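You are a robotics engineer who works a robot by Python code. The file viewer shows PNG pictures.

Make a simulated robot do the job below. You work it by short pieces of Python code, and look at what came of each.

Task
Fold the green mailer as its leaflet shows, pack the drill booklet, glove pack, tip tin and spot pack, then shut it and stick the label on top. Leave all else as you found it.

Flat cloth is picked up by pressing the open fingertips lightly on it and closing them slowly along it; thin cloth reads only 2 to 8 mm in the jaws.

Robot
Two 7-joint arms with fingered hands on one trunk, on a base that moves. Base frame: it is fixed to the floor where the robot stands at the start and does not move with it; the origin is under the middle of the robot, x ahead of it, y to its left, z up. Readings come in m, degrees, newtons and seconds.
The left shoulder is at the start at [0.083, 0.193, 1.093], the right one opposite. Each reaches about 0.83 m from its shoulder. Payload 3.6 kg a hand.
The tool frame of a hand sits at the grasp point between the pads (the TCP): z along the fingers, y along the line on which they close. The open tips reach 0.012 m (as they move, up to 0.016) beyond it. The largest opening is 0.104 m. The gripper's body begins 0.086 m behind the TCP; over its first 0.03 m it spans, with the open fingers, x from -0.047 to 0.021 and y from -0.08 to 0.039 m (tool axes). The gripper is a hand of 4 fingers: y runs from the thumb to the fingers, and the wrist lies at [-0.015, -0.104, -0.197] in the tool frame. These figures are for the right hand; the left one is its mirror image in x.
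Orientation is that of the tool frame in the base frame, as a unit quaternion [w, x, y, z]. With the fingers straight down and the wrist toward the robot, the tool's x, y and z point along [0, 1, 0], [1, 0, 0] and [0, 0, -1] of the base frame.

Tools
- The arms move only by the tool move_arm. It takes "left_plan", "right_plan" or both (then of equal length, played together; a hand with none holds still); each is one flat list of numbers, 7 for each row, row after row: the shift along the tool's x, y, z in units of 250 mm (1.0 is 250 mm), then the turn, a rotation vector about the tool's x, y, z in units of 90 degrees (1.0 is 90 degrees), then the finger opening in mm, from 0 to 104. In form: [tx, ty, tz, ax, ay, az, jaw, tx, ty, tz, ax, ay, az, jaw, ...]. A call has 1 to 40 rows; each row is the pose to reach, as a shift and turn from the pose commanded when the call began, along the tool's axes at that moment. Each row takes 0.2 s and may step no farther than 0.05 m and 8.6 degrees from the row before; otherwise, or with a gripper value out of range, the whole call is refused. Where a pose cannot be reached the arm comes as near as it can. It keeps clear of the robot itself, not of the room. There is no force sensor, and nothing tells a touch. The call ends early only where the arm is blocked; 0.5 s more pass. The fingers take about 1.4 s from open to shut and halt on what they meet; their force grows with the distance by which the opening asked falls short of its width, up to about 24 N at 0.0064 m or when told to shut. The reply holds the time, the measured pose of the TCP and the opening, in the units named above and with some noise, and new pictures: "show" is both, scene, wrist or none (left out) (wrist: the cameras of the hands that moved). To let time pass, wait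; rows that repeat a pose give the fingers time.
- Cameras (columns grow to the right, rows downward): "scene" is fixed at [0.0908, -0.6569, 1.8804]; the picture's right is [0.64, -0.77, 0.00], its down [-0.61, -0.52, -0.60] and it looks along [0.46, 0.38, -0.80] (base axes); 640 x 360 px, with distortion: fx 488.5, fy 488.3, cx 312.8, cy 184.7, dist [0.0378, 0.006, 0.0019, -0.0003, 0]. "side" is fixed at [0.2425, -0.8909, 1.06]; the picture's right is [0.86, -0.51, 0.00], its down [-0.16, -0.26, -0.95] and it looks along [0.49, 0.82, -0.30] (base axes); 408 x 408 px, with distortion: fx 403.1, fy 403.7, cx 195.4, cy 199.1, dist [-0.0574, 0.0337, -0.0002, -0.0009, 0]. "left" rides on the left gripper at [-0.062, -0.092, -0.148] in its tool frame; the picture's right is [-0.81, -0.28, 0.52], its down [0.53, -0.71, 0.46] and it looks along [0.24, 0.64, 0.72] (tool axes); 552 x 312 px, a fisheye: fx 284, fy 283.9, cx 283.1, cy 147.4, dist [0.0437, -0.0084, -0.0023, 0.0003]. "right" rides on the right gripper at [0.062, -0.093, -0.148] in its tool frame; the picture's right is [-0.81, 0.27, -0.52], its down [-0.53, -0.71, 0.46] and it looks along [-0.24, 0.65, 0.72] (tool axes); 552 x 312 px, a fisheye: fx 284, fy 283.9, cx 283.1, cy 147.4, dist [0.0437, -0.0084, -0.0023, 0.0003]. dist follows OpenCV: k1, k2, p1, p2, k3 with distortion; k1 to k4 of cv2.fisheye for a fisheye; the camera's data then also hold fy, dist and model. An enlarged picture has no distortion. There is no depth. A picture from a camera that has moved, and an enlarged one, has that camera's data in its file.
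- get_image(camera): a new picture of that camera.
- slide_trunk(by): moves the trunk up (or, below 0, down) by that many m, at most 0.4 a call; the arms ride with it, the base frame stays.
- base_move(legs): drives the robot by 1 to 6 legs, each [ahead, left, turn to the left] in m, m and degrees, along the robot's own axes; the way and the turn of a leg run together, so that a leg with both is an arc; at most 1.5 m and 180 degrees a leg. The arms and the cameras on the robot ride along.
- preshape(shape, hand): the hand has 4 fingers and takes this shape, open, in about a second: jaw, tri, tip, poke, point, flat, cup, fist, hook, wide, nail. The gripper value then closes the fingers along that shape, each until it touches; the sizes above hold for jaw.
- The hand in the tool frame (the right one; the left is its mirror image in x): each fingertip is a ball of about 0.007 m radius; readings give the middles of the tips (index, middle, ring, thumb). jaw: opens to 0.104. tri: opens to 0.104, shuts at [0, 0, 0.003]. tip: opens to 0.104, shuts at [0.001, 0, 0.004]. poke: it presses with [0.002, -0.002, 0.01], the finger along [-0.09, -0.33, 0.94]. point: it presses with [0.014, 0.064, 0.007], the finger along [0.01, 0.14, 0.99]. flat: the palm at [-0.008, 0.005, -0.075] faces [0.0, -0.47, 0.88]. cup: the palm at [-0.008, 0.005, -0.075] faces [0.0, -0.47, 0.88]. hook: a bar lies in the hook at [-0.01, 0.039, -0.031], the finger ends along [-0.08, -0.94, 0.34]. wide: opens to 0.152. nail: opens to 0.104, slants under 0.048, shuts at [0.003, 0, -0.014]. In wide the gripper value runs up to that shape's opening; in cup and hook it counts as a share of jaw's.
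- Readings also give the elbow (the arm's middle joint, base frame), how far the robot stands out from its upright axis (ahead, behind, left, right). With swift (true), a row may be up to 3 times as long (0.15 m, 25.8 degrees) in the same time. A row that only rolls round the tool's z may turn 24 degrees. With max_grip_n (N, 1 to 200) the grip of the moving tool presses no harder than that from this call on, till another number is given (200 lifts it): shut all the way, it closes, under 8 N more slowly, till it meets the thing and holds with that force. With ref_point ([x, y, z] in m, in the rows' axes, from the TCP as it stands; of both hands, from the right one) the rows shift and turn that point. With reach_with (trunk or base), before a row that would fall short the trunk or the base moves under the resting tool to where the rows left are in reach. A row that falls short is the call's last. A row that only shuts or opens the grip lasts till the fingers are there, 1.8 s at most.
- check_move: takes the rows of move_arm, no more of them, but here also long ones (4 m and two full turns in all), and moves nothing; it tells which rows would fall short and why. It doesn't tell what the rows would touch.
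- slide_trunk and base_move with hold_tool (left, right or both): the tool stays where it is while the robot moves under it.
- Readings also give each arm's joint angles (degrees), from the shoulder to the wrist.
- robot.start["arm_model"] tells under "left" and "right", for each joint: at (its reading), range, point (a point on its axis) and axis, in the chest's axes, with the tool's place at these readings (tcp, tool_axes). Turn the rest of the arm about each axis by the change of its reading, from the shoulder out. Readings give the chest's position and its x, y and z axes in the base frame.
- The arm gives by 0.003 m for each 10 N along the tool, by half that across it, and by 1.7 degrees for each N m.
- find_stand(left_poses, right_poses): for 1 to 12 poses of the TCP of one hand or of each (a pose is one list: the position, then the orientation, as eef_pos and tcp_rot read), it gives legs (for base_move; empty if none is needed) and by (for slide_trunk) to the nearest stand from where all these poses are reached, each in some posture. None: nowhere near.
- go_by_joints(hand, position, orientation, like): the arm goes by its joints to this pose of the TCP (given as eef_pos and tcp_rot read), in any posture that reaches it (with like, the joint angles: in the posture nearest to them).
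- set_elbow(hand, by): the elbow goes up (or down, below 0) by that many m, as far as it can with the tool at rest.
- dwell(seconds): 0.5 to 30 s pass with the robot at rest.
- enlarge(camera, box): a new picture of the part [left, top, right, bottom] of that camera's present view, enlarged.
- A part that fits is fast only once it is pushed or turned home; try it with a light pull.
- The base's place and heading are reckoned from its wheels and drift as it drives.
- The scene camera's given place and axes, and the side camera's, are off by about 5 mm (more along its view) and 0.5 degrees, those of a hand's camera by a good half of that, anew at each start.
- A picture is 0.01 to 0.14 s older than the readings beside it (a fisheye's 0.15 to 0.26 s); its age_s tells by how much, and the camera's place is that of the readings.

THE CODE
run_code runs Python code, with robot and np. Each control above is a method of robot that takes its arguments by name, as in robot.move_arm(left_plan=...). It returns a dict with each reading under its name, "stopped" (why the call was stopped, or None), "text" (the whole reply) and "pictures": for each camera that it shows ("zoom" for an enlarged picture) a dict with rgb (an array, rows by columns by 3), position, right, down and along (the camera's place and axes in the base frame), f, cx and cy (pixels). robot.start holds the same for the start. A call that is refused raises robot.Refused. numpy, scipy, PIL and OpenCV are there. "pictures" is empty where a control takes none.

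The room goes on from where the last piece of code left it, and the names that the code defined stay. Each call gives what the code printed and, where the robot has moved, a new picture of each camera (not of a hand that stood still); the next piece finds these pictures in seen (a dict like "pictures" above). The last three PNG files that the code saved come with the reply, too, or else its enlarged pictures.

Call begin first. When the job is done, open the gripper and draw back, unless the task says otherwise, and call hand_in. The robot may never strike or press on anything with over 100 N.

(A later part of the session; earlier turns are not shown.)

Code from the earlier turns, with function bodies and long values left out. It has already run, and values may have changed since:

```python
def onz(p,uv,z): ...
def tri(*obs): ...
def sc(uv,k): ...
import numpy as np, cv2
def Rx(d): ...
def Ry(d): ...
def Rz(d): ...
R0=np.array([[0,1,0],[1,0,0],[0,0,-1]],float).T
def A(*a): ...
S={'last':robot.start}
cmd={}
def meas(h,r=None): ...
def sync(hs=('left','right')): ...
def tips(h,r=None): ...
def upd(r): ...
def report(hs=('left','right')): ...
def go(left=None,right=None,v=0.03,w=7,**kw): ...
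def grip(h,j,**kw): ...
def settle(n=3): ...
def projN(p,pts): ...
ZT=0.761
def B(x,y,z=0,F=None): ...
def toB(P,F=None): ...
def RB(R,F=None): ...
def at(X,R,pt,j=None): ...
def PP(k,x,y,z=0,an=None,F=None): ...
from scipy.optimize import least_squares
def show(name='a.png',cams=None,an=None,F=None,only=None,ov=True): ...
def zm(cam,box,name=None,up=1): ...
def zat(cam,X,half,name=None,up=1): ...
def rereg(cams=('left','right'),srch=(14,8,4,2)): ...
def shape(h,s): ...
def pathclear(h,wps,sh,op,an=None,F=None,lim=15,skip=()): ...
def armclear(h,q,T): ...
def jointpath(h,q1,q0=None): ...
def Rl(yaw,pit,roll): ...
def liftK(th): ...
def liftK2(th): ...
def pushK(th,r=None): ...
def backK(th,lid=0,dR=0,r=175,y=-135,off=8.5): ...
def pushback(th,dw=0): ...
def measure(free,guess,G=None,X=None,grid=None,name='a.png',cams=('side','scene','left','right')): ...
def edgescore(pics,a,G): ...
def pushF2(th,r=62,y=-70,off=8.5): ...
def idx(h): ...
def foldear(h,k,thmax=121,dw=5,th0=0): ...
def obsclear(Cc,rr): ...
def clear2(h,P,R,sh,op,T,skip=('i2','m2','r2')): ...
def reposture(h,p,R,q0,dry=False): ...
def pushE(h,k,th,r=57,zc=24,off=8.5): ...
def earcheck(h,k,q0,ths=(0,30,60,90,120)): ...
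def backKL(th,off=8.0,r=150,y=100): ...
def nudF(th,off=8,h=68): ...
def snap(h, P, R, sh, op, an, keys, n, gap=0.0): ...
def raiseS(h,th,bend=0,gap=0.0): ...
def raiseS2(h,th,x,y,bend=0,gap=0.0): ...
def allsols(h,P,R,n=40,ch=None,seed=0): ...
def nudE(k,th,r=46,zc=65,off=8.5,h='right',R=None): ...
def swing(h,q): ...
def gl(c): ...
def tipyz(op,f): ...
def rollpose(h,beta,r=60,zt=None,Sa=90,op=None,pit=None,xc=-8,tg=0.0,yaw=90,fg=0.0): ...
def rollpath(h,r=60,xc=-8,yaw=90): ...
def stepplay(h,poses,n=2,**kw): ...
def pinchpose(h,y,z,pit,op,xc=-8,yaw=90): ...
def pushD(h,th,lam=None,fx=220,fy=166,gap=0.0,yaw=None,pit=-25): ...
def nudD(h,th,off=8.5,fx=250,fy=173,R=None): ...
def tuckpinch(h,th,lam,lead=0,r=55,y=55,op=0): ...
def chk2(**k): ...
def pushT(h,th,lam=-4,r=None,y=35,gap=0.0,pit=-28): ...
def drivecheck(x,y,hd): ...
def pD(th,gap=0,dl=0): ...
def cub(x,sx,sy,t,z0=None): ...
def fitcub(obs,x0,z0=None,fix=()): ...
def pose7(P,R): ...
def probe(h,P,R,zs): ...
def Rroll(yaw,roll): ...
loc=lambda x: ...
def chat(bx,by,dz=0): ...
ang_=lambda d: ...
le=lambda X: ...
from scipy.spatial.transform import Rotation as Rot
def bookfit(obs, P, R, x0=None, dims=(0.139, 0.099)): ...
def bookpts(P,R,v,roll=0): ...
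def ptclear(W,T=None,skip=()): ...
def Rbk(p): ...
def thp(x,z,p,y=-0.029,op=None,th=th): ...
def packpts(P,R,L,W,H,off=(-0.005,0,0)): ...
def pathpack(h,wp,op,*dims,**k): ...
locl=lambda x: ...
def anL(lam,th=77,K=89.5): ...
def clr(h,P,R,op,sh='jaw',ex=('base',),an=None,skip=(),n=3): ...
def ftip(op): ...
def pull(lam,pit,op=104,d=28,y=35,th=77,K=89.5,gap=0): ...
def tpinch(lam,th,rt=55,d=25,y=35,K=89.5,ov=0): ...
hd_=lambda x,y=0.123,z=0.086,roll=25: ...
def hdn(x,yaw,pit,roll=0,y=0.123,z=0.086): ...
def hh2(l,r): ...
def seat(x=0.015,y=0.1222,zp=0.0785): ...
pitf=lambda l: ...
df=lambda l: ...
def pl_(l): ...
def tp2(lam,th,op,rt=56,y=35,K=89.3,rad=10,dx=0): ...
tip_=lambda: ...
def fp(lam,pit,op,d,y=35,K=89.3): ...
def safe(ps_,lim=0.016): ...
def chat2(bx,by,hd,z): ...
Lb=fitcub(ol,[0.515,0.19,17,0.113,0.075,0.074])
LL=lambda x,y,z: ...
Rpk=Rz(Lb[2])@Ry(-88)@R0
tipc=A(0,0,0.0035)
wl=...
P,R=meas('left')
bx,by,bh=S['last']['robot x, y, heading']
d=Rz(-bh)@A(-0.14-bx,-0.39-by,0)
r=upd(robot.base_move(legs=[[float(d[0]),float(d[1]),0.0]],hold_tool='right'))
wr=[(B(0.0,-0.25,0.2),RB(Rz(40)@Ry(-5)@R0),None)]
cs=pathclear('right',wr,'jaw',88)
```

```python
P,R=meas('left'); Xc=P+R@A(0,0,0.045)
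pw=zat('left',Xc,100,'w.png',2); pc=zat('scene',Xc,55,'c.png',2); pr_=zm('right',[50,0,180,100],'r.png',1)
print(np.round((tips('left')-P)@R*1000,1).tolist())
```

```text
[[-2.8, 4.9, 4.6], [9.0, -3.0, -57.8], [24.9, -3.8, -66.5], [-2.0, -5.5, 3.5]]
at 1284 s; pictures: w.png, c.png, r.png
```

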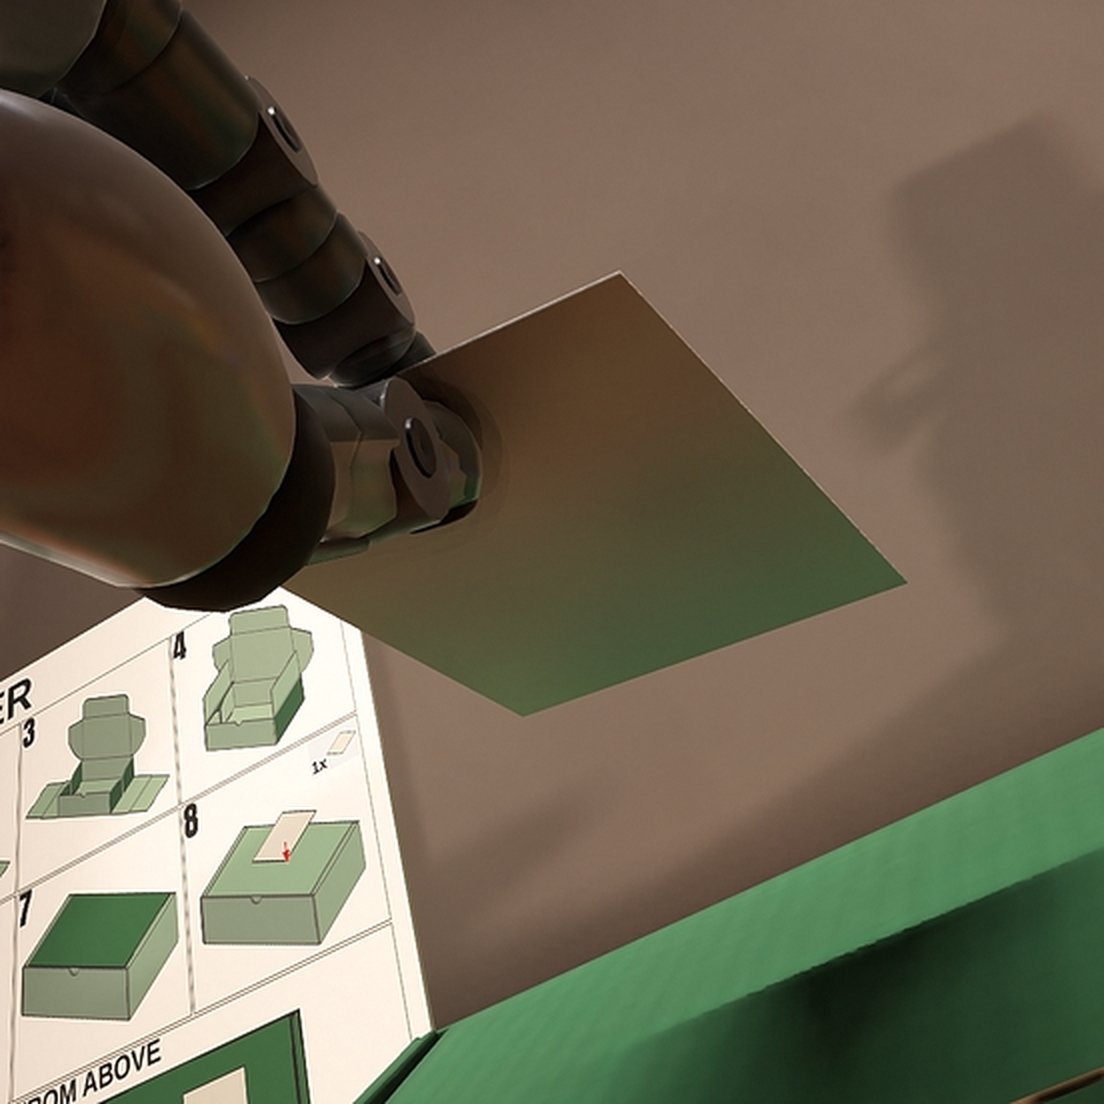

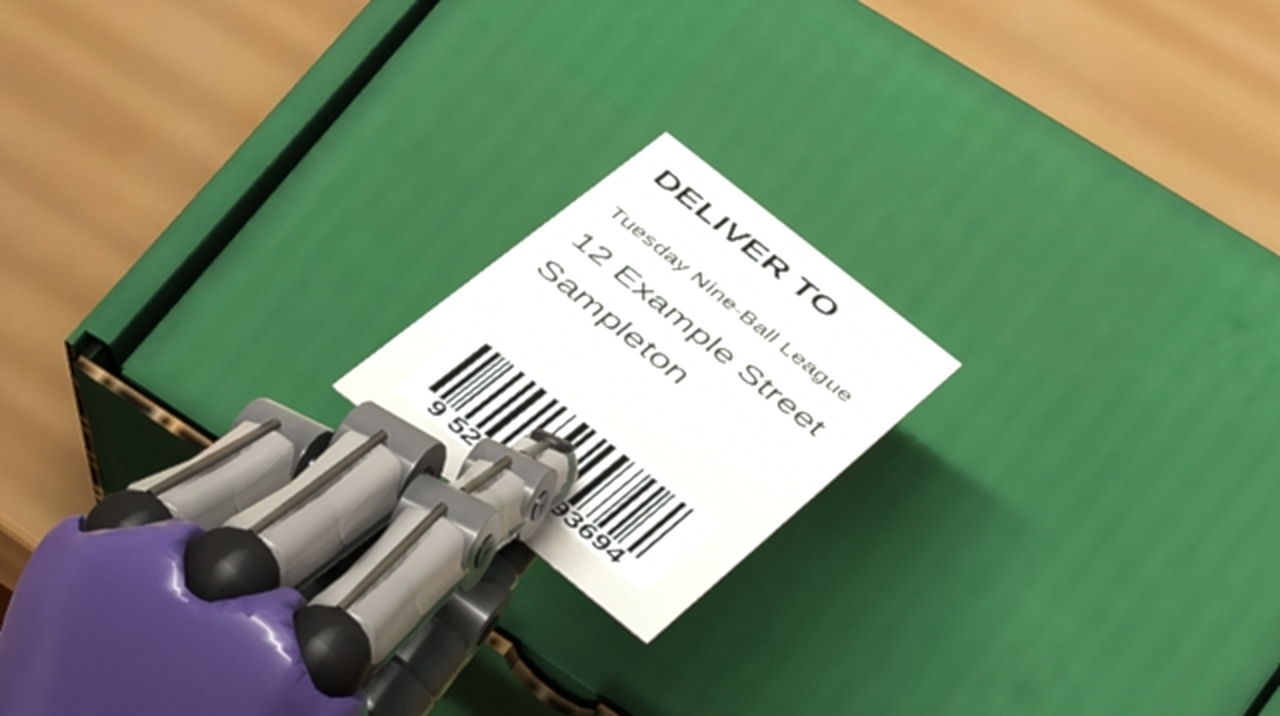

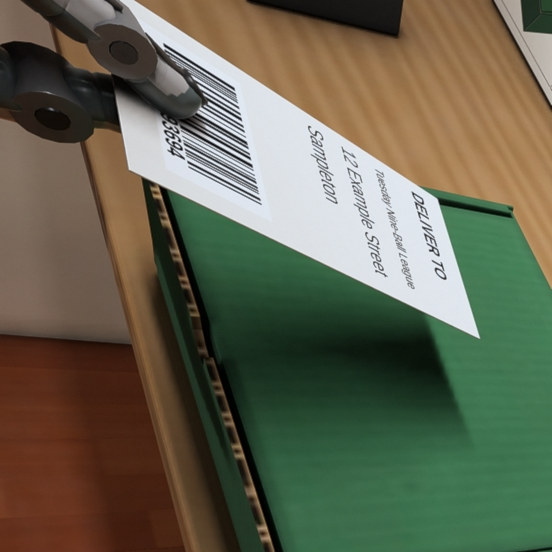

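```python
def labfit(obs,P,R,dims=(0.0755,0.1138)):
    def cor(v,s,f): return P+R@(v[:3]+Rot.from_rotvec(v[3:6]).as_matrix()@A(s*dims[0]/2,0,f*dims[1]))
    f=lambda v:np.concatenate([(projN(p,cor(v,*c)[None])[0]-sc(uv,up))*np.linalg.norm(P-p['position'])/p['f']*1000 for p,up,uv,c in obs])
    s=least_squares(f,[0,0,-0.008,0,0,0],x_scale=[1e-3]*3+[0.02]*3); v=s.x
    print('o',np.round(v[:3]*1000,1),'rot',np.round(np.degrees(v[3:6]),1),'res',np.round(np.linalg.norm(s.fun.reshape(-1,2),axis=1),1)); return v
o1=[(pw,2,uv,c) for uv,c in[((620,272),(-1,0)),((907,582),(-1,1)),((524,717),(1,1))]]
o2=[(pc,2,uv,c) for uv,c in[((666,131),(1,1)),((962,364),(-1,1)),((647,644),(-1,0)),((333,385),(1,0))]]
o3=[(pr_,1,uv,c) for uv,c in[((129,171),(-1,0)),((479,338),(-1,1)),((439,198),(1,1))]]
labfit(o1+o2,P,R); vl=labfit(o1+o2+o3,P,R); Rrel=Rot.from_rotvec(vl[3:6]).as_matrix()
lidz=lambda x:toB(PP('lid',318.5-(x+79),0,-0.9))[2]*1000
print([round(lidz(x),1) for x in(-57,0,57)])
def labpose(tilt,xf=56,yf=-20,h=0.5):
    Rh=RB(Ry(-(90-tilt))@R0)@Rrel.T; return at(B(xf/1000,yf/1000,(lidz(xf)+h)/1000),Rh,vl[:3]+Rrel@A(0,0,0.1138))
for tilt in(15,18,22,26):
    p=labpose(tilt); print(tilt,np.round(toB(p[0])*1000,1),np.round(Rot.from_matrix(RB(R0).T@p[1]).as_rotvec(degrees=True),1),clr('left',p[0],p[1],0,'tip',n=2),clr('left',p[0],p[1],14,'tip',n=1))
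```

```text
o [-1.4  0.9 -7.5] rot [ 5.  -0.4  7.7] res [0.6 0.5 0.6 0.7 0.2 0.3 0.6]
o [-1.2  1.7 -7.5] rot [ 5.  -0.4  7.8] res [1.  1.  1.1 0.6 0.5 0.9 0.7 1.1 0.8 1.5]
[np.float64(78.6), np.float64(79.4), np.float64(80.3)]
15 [-46.9 -19.  107.1] [-79.8  -4.8  -7. ] [(6.6, 'F', 't1'), (9.4, 'lid', 't1')] [(1.8, 'F', 't1')]
18 [-45.4 -19.  112.5] [-76.8  -4.6  -7.1] [(13.5, 'F', 't1'), (16.4, 'lid', 't1')] [(8.8, 'F', 't1')]
22 [-42.9 -19.  119.5] [-72.8  -4.3  -7.2] [(22.9, 'F', 't1'), (25.1, 'lid', 't2')] [(18.4, 'F', 't1')]
26 [-40.  -19.  126.3] [-68.9  -4.   -7.2] [(31.8, 'lid', 't2'), (32.4, 'F', 't1')] [(25.7, 'lid', 't2')]
at 1284 s; pictures: none, as the robot has not moved
```

```python
wl=[labpose(19,h=25),labpose(18,h=4)]
print(chk2(left=wl+[labpose(18)])); cs=pathclear('left',wl,'tip',0)
if min(c[0] for c in cs)>8: go(left=wl,v=0.01,w=3); settle(1)
P,R=meas('left')
for s_ in(1,-1):
    for f_ in(0,1): print(s_,f_,np.round(toB(P+R@(vl[:3]+Rrel@A(s_*0.03775,0,f_*0.1138)))*1000,1))
Xc=B(0,-0.02,0.09); pc=zat('scene',Xc,70,'c.png',2); pr_=zat('right',Xc,75,'r.png',1); ps=zat('side',Xc,75,'s.png',1)
```

```text
every row is in reach /4
left min clearance (16.9, 'F', 't1') at 6 of 7
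L p [ 0.4846 -0.3119  0.8766] err mm [-1.1 -0.1 -0.4] deg [-0.2  0.4 -0.3] open 0.0001 q [ 53  10 -47  95 -90 -53 102] elb [ 0.05 -0.14  0.79]
1 0 [-53.3  17.6 119.2]
1 1 [54.7 17.3 83.3]
-1 0 [-53.5 -57.9 119.2]
-1 1 [ 54.5 -58.2  83.3]
at 1287 s; pictures: scene, left, side, c.png, r.png, s.png
```

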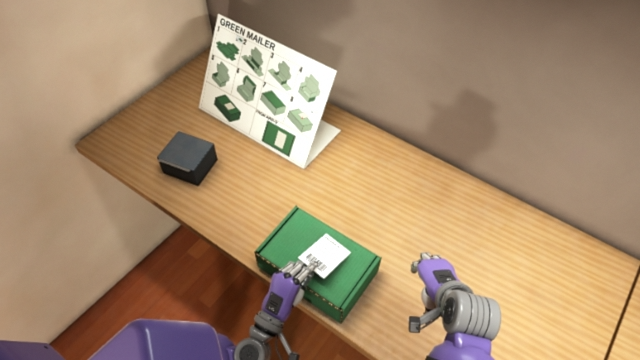

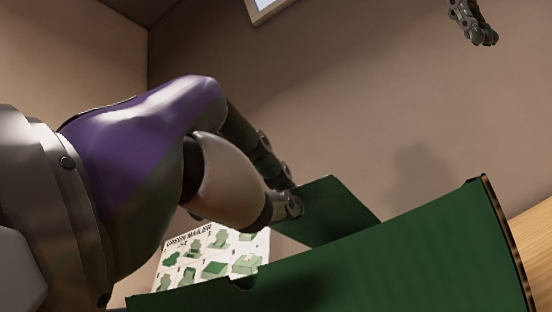

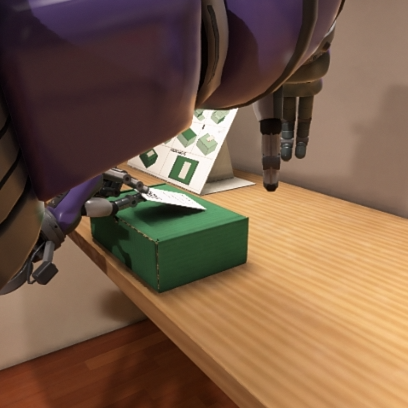

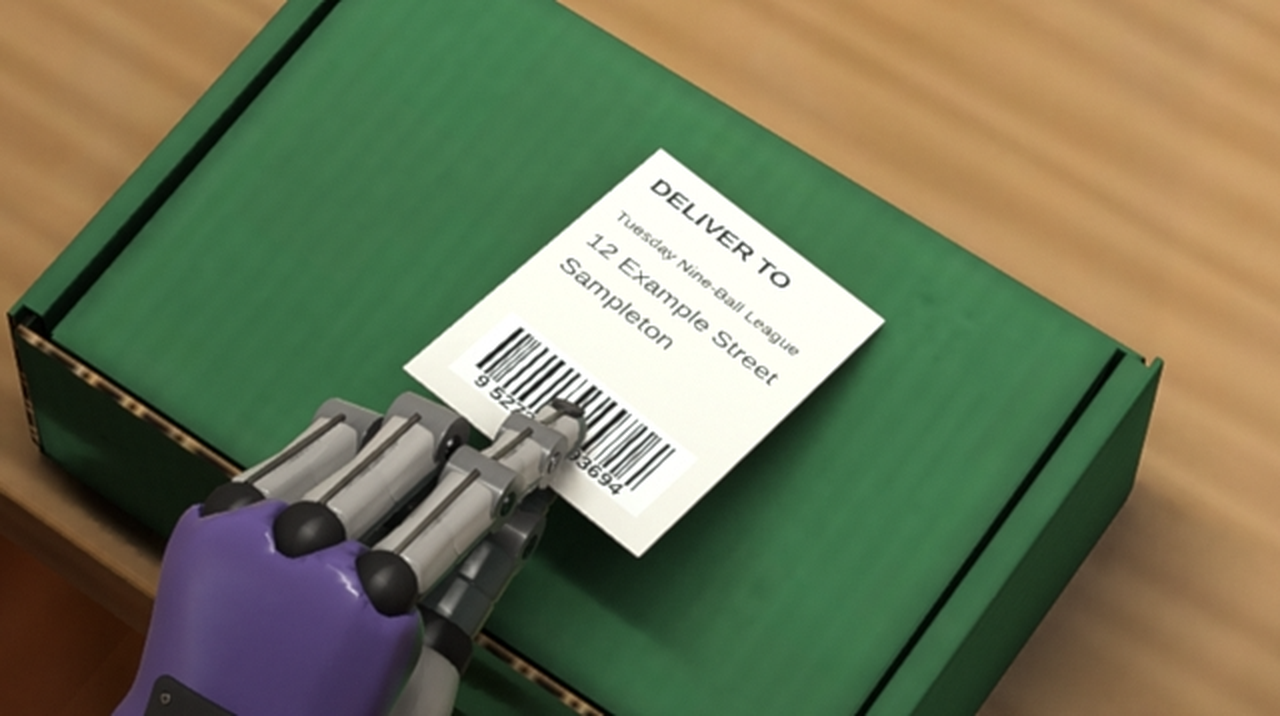

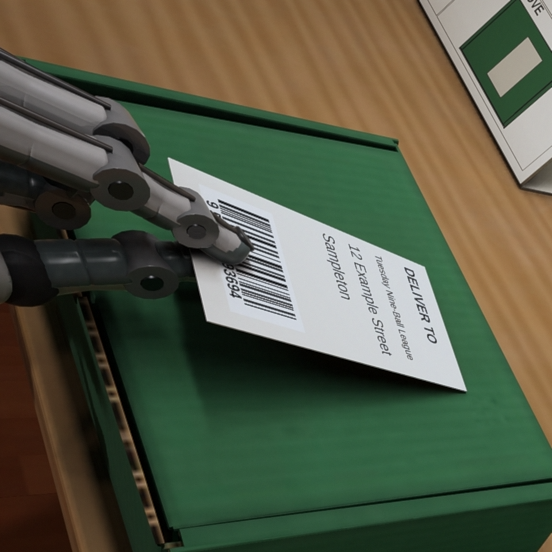

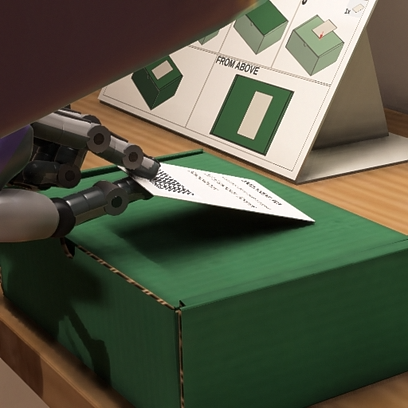

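```python
def corners(obs):
    out={}
    for k,o_ in obs.items():
        X,e=tri(*[(p,sc([uv],up)) for p,up,uv in o_]); out[k]=toB(X)*1000; print(k,np.round(out[k],1),e)
    c=np.mean(list(out.values()),0); d=(out['FL']+out['FR']-out['NL']-out['NR']); e=(out['FL']-out['FR']+out['NL']-out['NR'])
    print('centre',np.round(c,1),'yaw long %.1f short %.1f roll %.1f'%(np.degrees(np.arctan2(d[1],d[0])),np.degrees(np.arctan2(-e[0],e[1])),np.degrees(np.arctan2(e[2],e[1])))); return out
cn=corners({'FL':[(pc,2,(660,148)),(pr_,1,(426,267))],'FR':[(pc,2,(885,321)),(pr_,1,(466,391)),(ps,1,(314,222))],'NR':[(pc,2,(638,557)),(pr_,1,(206,321))],'NL':[(pc,2,(403,368)),(pr_,1,(168,157))]})
print(np.round(toB(tips('left'))*1000,1).tolist())
```

```text
FL [57.6 13.4 87.6] [0.0008, 0.0008]
FR [ 51.3 -62.   80.8] [0.0004, 0.0005, 0.0007]
NR [-56.6 -58.2 117.6] [0.0004, 0.0004]
NL [-51.1  17.3 124.1] [0.0007, 0.0007]
centre [  0.3 -22.4 102.5] yaw long -2.0 short -4.5 roll 5.0
[[-42.1, -23.4, 119.0], [-103.8, -11.2, 125.1], [-113.1, 4.3, 124.3], [-44.2, -22.7, 110.8]]
at 1287 s; pictures: none, as the robot has not moved
```

```python
o_=[(pc,2,uv,c) for uv,c in[((660,148),(1,1)),((885,321),(-1,1)),((638,557),(-1,0)),((403,368),(1,0))]]+[(pr_,1,uv,c) for uv,c in[((426,267),(1,1)),((466,391),(-1,1)),((206,321),(-1,0)),((168,157),(1,0))]]
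vl=labfit(o_,P,R); Rrel=Rot.from_rotvec(vl[3:6]).as_matrix()
wl=[labpose(18,xf=56.5,h=4),labpose(18,xf=56.5,h=0.5)]; print(clr('left',wl[-1][0],wl[-1][1],10,'tip',n=2),np.round(np.linalg.norm(wl[0][0]-cmd['left'][0])*1000,1))
go(left=wl,v=0.003,w=1.5); settle(1)
grip('left',9,max_grip_n=200); settle(1); print(np.round(toB(tips('left'))*1000,1).tolist())
pc=zat('scene',Xc,70,'c.png',2); pr_=zat('right',Xc,75,'r.png',1); ps=zat('side',Xc,75,'s.png',1)
```

```text
o [-1.5  3.  -8. ] rot [ 5.  -2.8 14.1] res [0.8 0.3 0.6 0.9 0.8 0.2 0.4 0.6]
[(9.3, 'F', 't1'), (11.8, 'lid', 't1')] 1.7
L p [ 0.4867 -0.3124  0.8711] err mm [ 0.4 -0.8 -0.8] deg [ 0.3 -0.   0.2] open 0.0001 q [ 53   5 -46  90 -93 -58 106] elb [ 0.05 -0.17  0.79]
L p [ 0.4866 -0.3124  0.8712] err mm [ 0.3 -0.8 -0.7] deg [0.3 0.1 0.3] open 0.0069 q [ 53   5 -46  90 -93 -58 106] elb [ 0.05 -0.17  0.79]
[[-38.3, -17.8, 119.8], [-92.1, -15.1, 115.3], [-102.2, -0.1, 110.8], [-43.9, -22.9, 97.2]]
at 1291 s; pictures: scene, left, side, c.png, r.png, s.png
```

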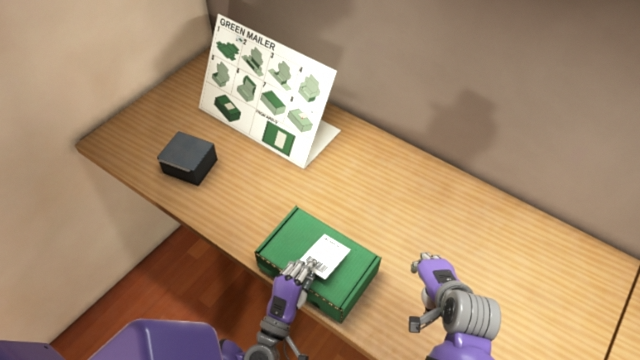

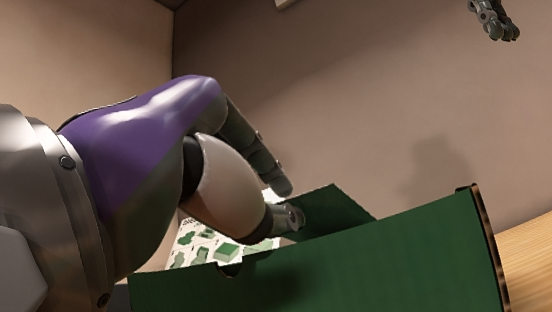

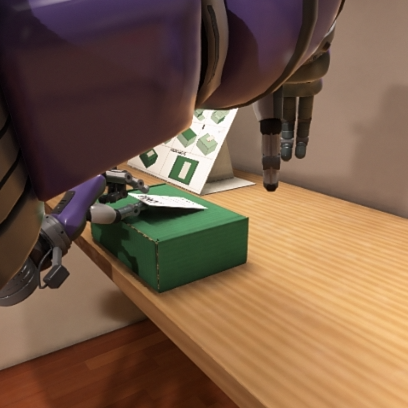

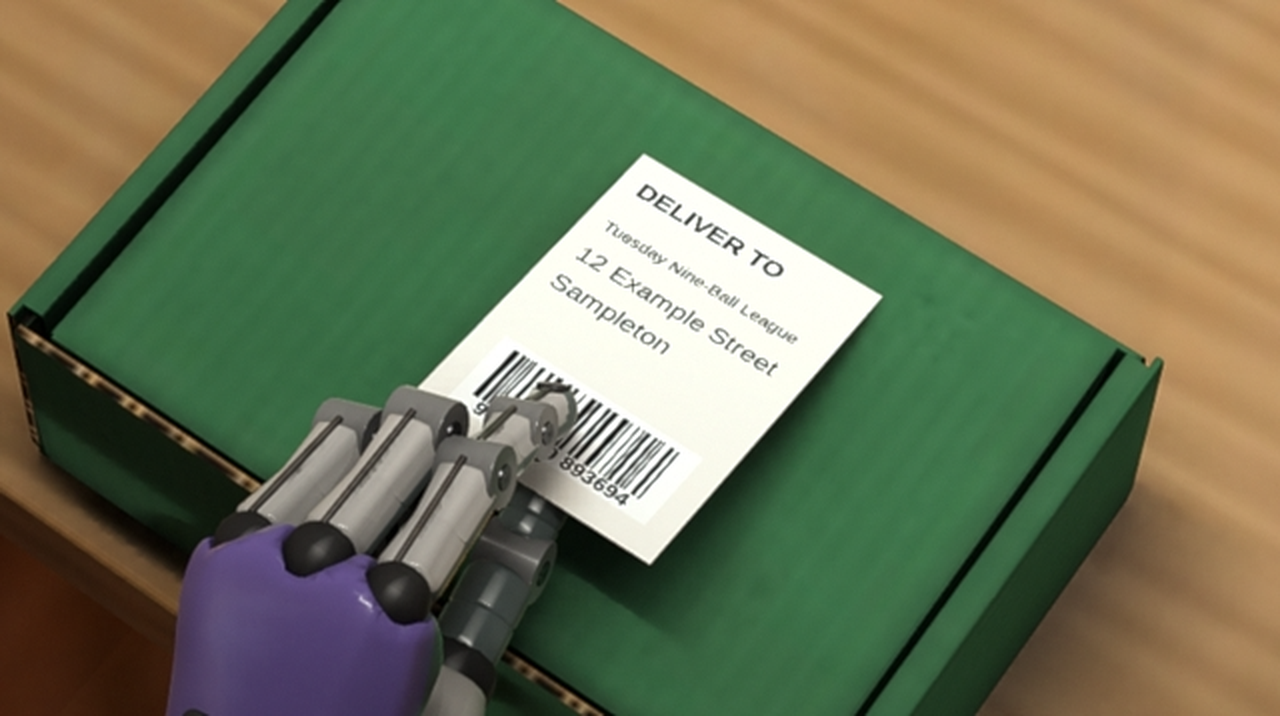

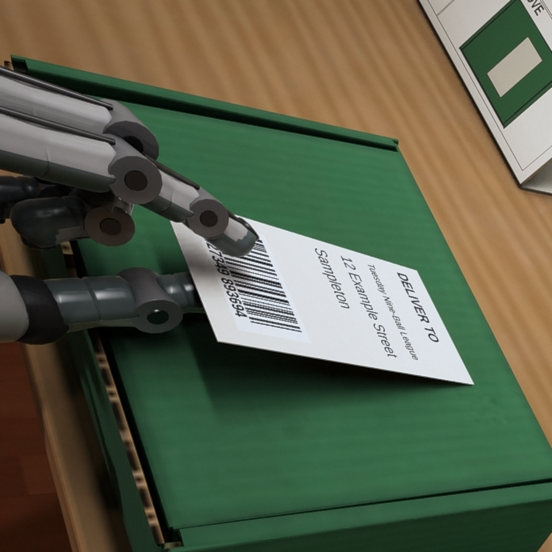

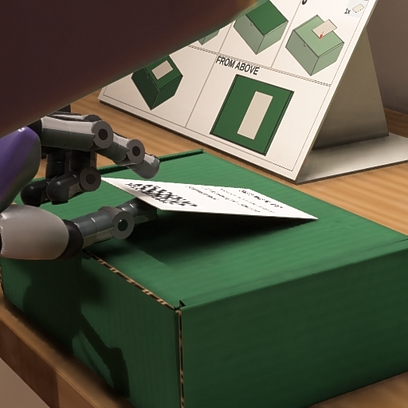

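```python
for k,o_ in {'FL':[(pc,2,(643,153)),(pr_,1,(418,272))],'FR':[(pc,2,(882,296)),(pr_,1,(474,385)),(ps,1,(318,218))],'NR':[(pc,2,(650,565)),(pr_,1,(217,342))]}.items():
    X,e=tri(*[(p,sc([uv],up)) for p,up,uv in o_]); print(k,np.round(toB(X)*1000,1),e)
def thl(x,z,pit,op,roll=0,y=-21): return at(B(x/1000,y/1000,z/1000),RB(Rx(roll)@Ry(-pit)@R0),A(0,-(0.0072+op/2000),0.003),op)
P,R=cmd['left'][:2]; print(np.round(Rot.from_matrix(RB(R0).T@R).as_rotvec(degrees=True),1),np.round(toB(P+R@A(0,-0.0117,0.003))*1000,1))
seqL=[(-44,97.5,70,13,-10,-22),(-46,95.5,62,17,-7,-22),(-49,93,53,22,-4,-21.5),(-54,90.5,44,28,-1,-21)]
ps_=[thl(*s_) for s_ in seqL]; safe(ps_)
for p in ps_+[thl(-60,89,39,32),thl(-66,88.5,36,36),thl(-72,88.5,36,36)]: print(np.round(Rot.from_matrix(RB(R0).T@p[1]).as_rotvec(degrees=True),1),clr('left',p[0],p[1],p[2],'tip',n=2))
print(chk2(left=[p[:2]+(None,) for p in ps_]))
```

```text
FL [58.  19.  78.8] [0.0007, 0.0007]
FR [ 57.4 -57.6  80.6] [0.0001, 0.0004, 0.0004]
NR [-53.  -59.5 108.7] [0.0004, 0.0004]
[-76.6  -6.5 -14.1] [-44.3 -21.4  99.1]
steps mm [256.4   1.1   1.6   2. ]
[-69.8  -8.7  -6.1] [(11.1, 'lid', 't2'), (12.4, 'F', 't1')]
[-61.9  -6.3  -3.8] [(9.2, 'lid', 't2'), (15.5, 'F', 't1')]
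[-53.   -3.7  -1.9] [(6.9, 'lid', 't2'), (17.4, 'F', 't1')]
[-44.   -1.   -0.4] [(4.6, 'lid', 't2'), (16.1, 'F', 't2')]
[-39.   0.  -0.] [(3.2, 'lid', 't2'), (12.4, 'F', 't2')]
[-36.  -0.   0.] [(2.9, 'lid', 't2'), (8.3, 'tuck', 't2')]
[-36.  -0.   0.] [(3.0, 'lid', 't2'), (4.2, 'F', 't2')]
every row is in reach /4
at 1291 s; pictures: scene, side
```

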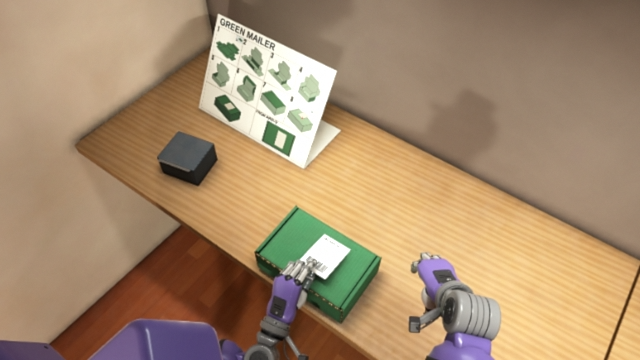

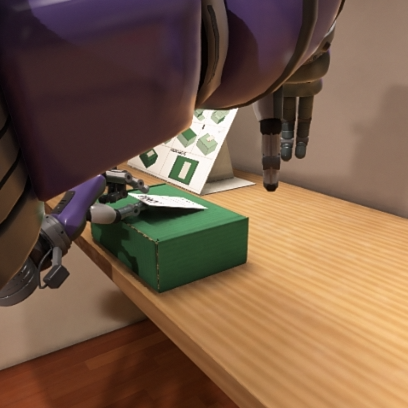

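```python
print(np.round(np.linalg.norm(ps_[0][0]-cmd['left'][0])*1000,1))
stepplay('left',ps_,n=4); settle(1); print(np.round(toB(tips('left'))*1000,1).tolist())
pc=zat('scene',Xc,70,'c.png',2); pr_=zat('right',Xc,75,'r.png',1); ps=zat('side',Xc,75,'s.png',1)
```

```text
2.8
L p [ 0.4893 -0.3127  0.8678] err mm [-1.1  0.4 -0.6] deg [0.1 0.1 0.3] open 0.024 q [ 63  12 -44 109 -31 -65  53] elb [ 0.1  -0.12  0.82]
[[-24.0, -20.2, 119.5], [-77.8, -11.3, 138.0], [-85.4, 5.4, 141.3], [-55.6, -20.7, 89.7]]
at 1296 s; pictures: scene, left, side, c.png, r.png, s.png
```

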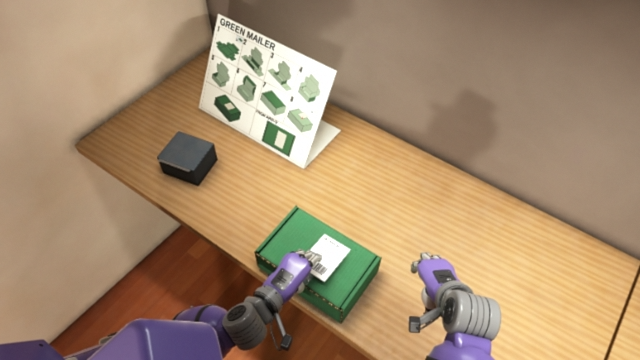

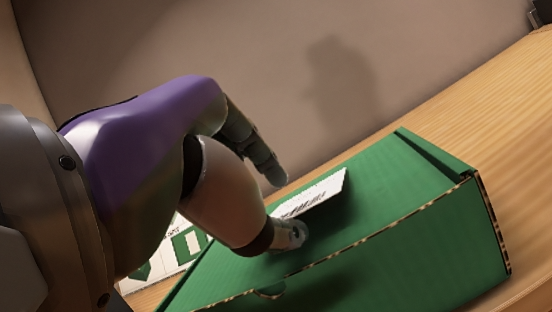

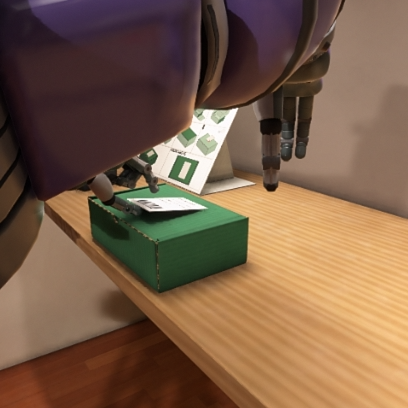

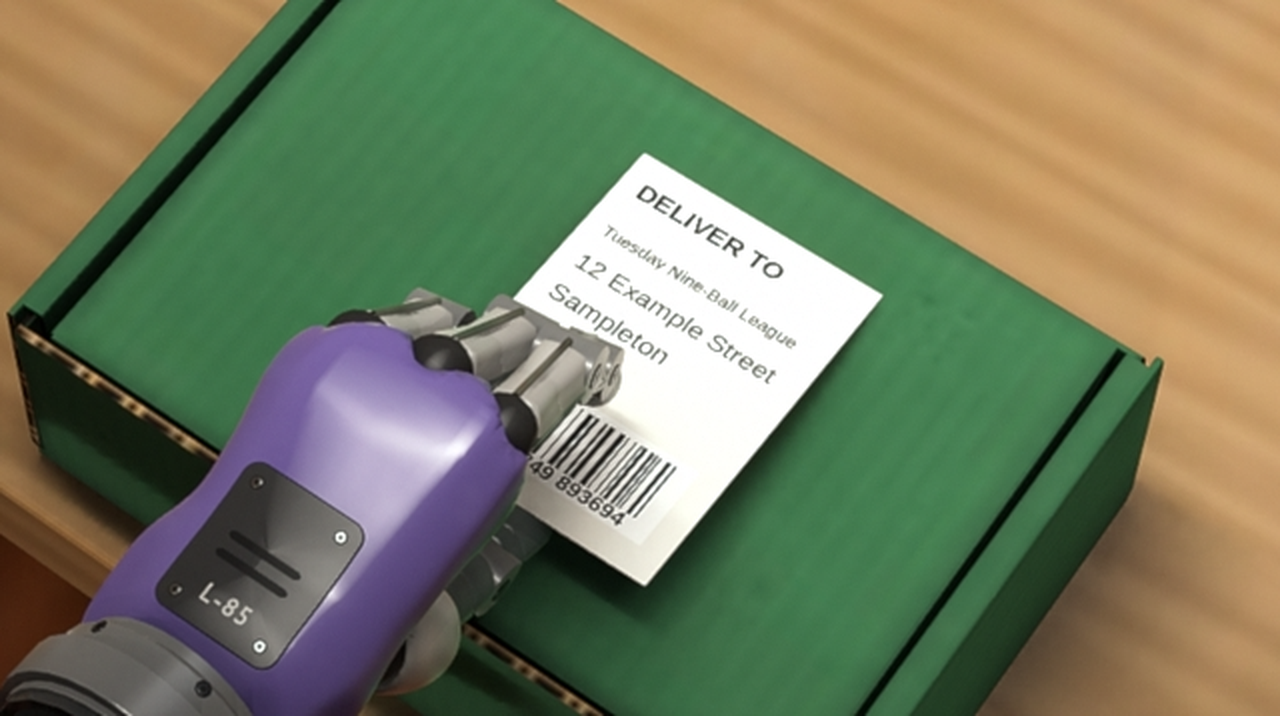

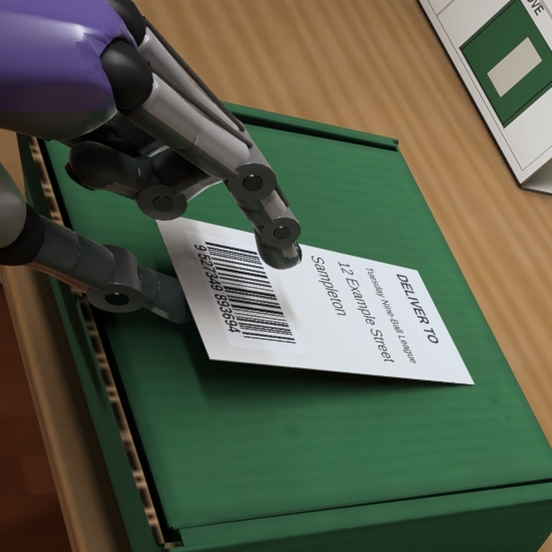

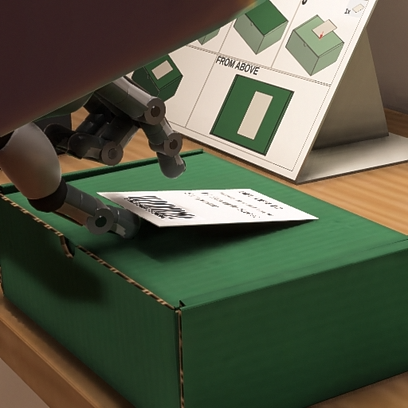

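```python
wl=[thl(x,z,44,28,-1,-21)[:2]+(None,) for x,z in[(-58,89.5),(-62,89.2),(-67,89.5)]]
print([clr('left',p[0],p[1],28,'tip',n=1) for p in wl])
go(left=wl,v=0.0015,w=2); settle(1); print(np.round(toB(tips('left'))*1000,1).tolist())
pc=zat('scene',Xc,70,'c.png',2); pr_=zat('right',Xc,75,'r.png',1); ps=zat('side',Xc,75,'s.png',1)
```

```text
[[(3.7, 'lid', 't2')], [(3.4, 'lid', 't2')], [(3.8, 'lid', 't2')]]
L p [ 0.4791 -0.3155  0.8678] err mm [ 1.6 -1.2  0.4] deg [ 0.1 -0.2  0.1] open 0.024 q [ 62  13 -45 112 -31 -67  53] elb [ 0.09 -0.12  0.82]
[[-34.3, -21.9, 119.1], [-88.1, -13.0, 137.6], [-95.7, 3.7, 140.9], [-65.9, -22.4, 89.3]]
at 1298 s; pictures: scene, left, side, c.png, r.png, s.png
```

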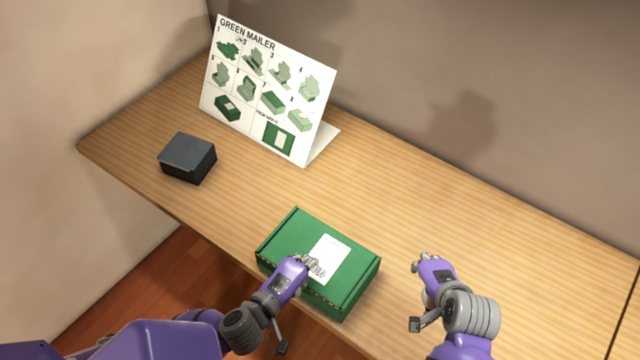

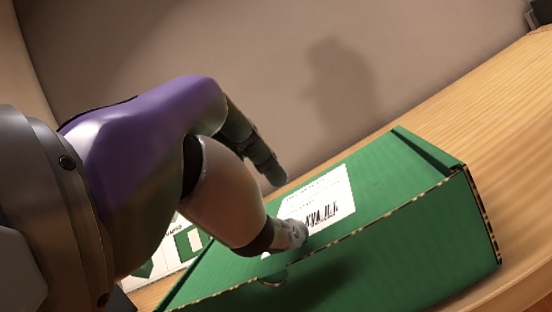

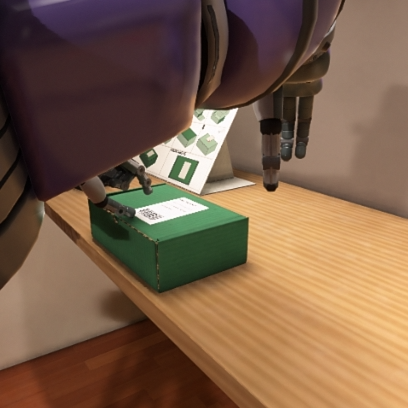

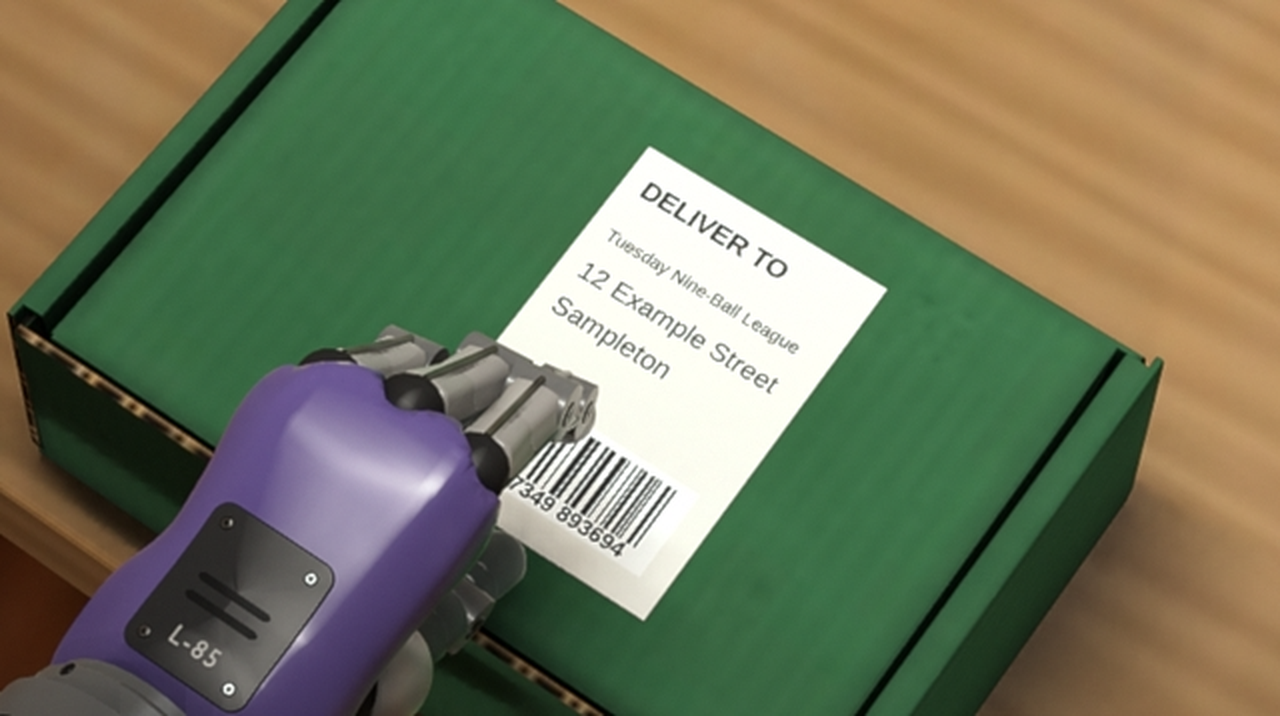

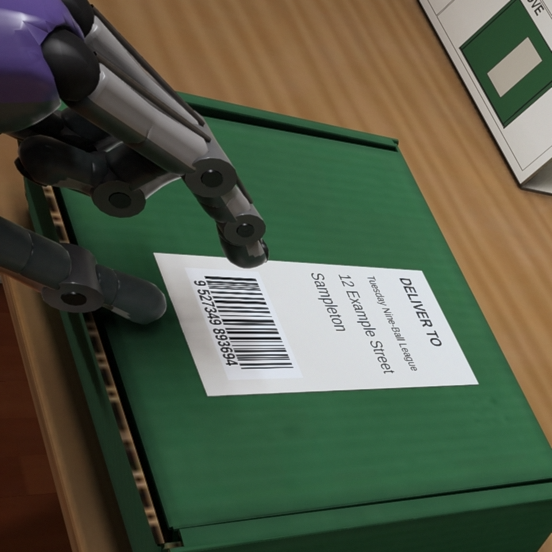

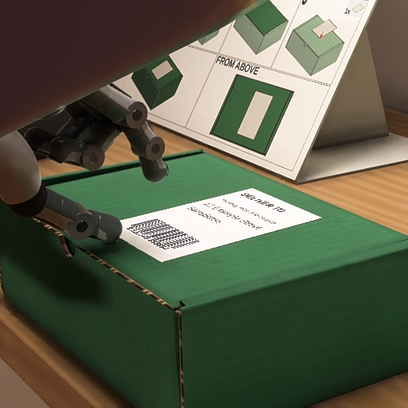

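```python
print(np.round(toB(onz(pc,sc([(649,146),(887,289),(644,620)],2),ZT+0.080))*1000,1))
P,R=cmd['left'][:2]
wl=[(P+A(-0.002,0,0.02),R,None),(B(-0.06,-0.02,0.16),RB(Ry(-20)@R0),None)]
print(chk2(left=wl)); go(left=wl,v=0.015,w=5); shape('left','point')
def prs(x,y,dz): return at(B(x/1000,y/1000,(lidz(x)+7.5+dz)/1000),RB(Ry(-15)@R0),idx('left'))
wl=[prs(3,-20,25),prs(3,-20,3)]; print(chk2(left=wl+[prs(45,5,0),prs(45,-45,0),prs(-40,-45,0),prs(-40,5,0)])); print(clr('left',*prs(3,-20,-5)[:2],0,'point',skip=('i2','i1')))
go(left=wl,v=0.015,w=5); settle(1); print(np.round(toB(tips('left')[0])*1000,1))
go(left=[prs(3,-20,-6)],v=0.002); upd(robot.dwell(seconds=1.5)); report(['left']); print(np.round(toB(tips('left')[0])*1000,1))
pr_=zat('right',Xc,75,'r.png',1); ps=zat('side',Xc,75,'s.png',2)
```

```text
[[ 59.4  18.7  80. ]
 [ 60.1 -57.4  80. ]
 [-54.9 -59.5  80. ]]
every row is in reach /3
L p [ 0.4706 -0.3139  0.9214] err mm [-0.7  0.3  0.4] deg [ 0.  -0.1 -0.1] open 0.024 q [ 84  12 -43 110   3 -96  45] elb [ 0.18 -0.12  0.89]
every row is in reach /8
[(12.5, 'lid', 'm0'), (16.2, 'F', 'm1'), (16.7, 'tuck', 'm1')]
L p [ 0.4718 -0.3023  0.8357] err mm [-0.4 -2.3  1. ] deg [-0.1 -0.1 -0.1] open 0.0959 q [ 76  15 -44 105   3 -88  46] elb [ 0.15 -0.11  0.86]
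[  2.1 -22.4  91.5]
L p [ 0.4723 -0.3001  0.8277] err mm [ 0.1 -0.1  2. ] deg [-0.2 -0.4 -0. ] open 0.0 q [ 75  15 -45 105   2 -86  47] elb [ 0.14 -0.1   0.86]
L p [ 0.4727 -0.3     0.8279] err mm [0.5 0.  2.2] deg [-0.2 -0.7 -0.1] open 0.0 q [ 75  15 -45 105   2 -86  47] elb [ 0.14 -0.11  0.86]
[  3.3 -20.5  83.6]
at 1307 s; pictures: scene, left, side, r.png, s.png
```

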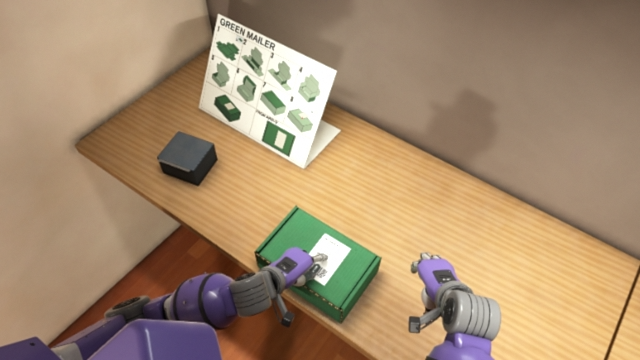

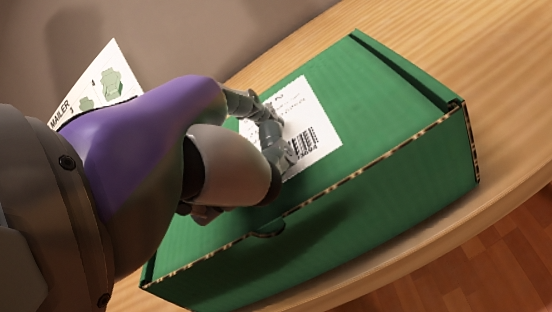

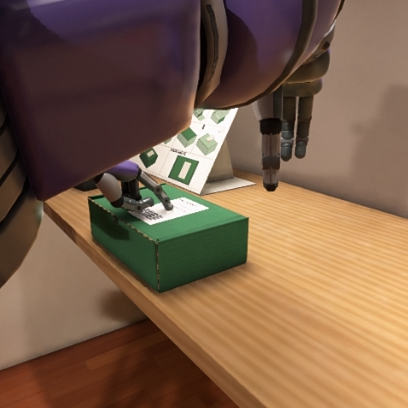

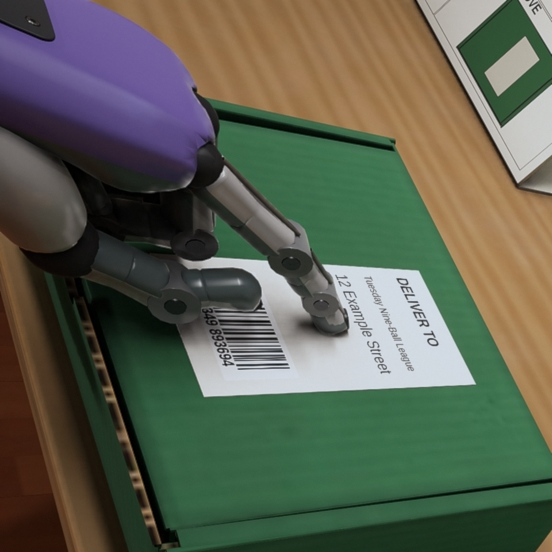

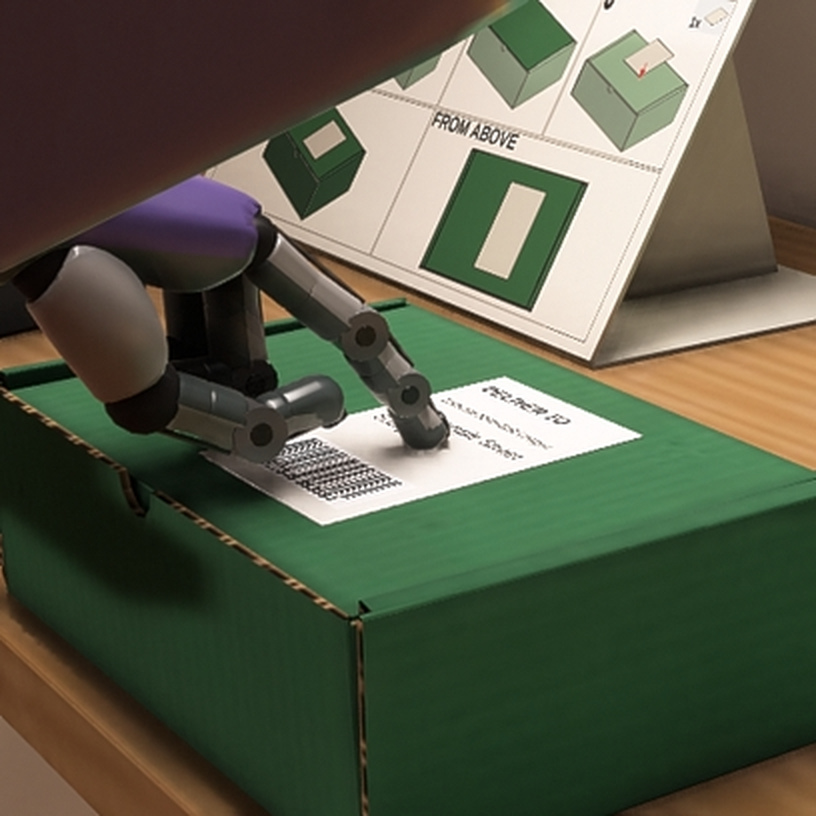

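```python
def prs(x,y,dz,pit=6): return at(B(x/1000,y/1000,(lidz(x)+7.5+dz)/1000),RB(Ry(-pit)@R0),idx('left'))
pts=[(46,-20),(46,5),(3,5),(-41,5),(-41,-20),(-41,-45),(3,-45),(46,-45),(3,-20)]
go(left=[prs(3,-20,8,15),prs(3,-20,10)],v=0.006,w=3,quiet=True)
print(chk2(left=[prs(x,y,0) for x,y in pts]),clr('left',*prs(-41,-20,-7)[:2],0,'point',skip=('i2','i1')))
for x,y in pts:
    go(left=[prs(x,y,9),prs(x,y,3)],v=0.012,quiet=True)
    go(left=[prs(x,y,-7)],v=0.003,quiet=True); upd(robot.dwell(seconds=1.0))
    print((x,y),np.round(toB(tips('left')[0])*1000,1),'give mm %.1f'%((meas('left')[0]-cmd['left'][0])[2]*1000))
    go(left=[prs(x,y,9)],v=0.006,quiet=True)
go(left=[prs(-60,60,70,10)],v=0.02)
pc=zat('scene',Xc,70,'c.png',2); pr_=zat('right',Xc,75,'r.png',1); ps=zat('side',Xc,100,'s.png',2)
```

```text
every row is in reach /9 [(16.0, 'F', 't2'), (17.5, 'lid', 't2'), (17.8, 'tuck', 't2')]
(46, -20) [ 45.5 -18.9  84.3] give mm 3.2
(46, 5) [47.3  5.1 83.4] give mm 2.5
(3, 5) [ 4.3  5.4 83.1] give mm 2.4
(-41, 5) [-41.8   5.2  81.5] give mm 1.7
(-41, -20) [-41.  -19.8  82. ] give mm 2.0
(-41, -45) [-40.9 -48.   82.2] give mm 2.1
(3, -45) [  4.  -47.   83.4] give mm 2.5
(46, -45) [ 47.6 -45.   85. ] give mm 2.5
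(3, -20) [  3.4 -21.7  83.1] give mm 2.6
L p [ 0.3993 -0.2265  0.9048] err mm [-1.7 -0.4 -1.3] deg [-0.2 -0.3 -0.1] open 0.0 q [  81   30  -38  124   24 -104   48] elb [ 0.14 -0.03  0.91]
at 1351 s; pictures: scene, left, side, c.png, r.png, s.png
```

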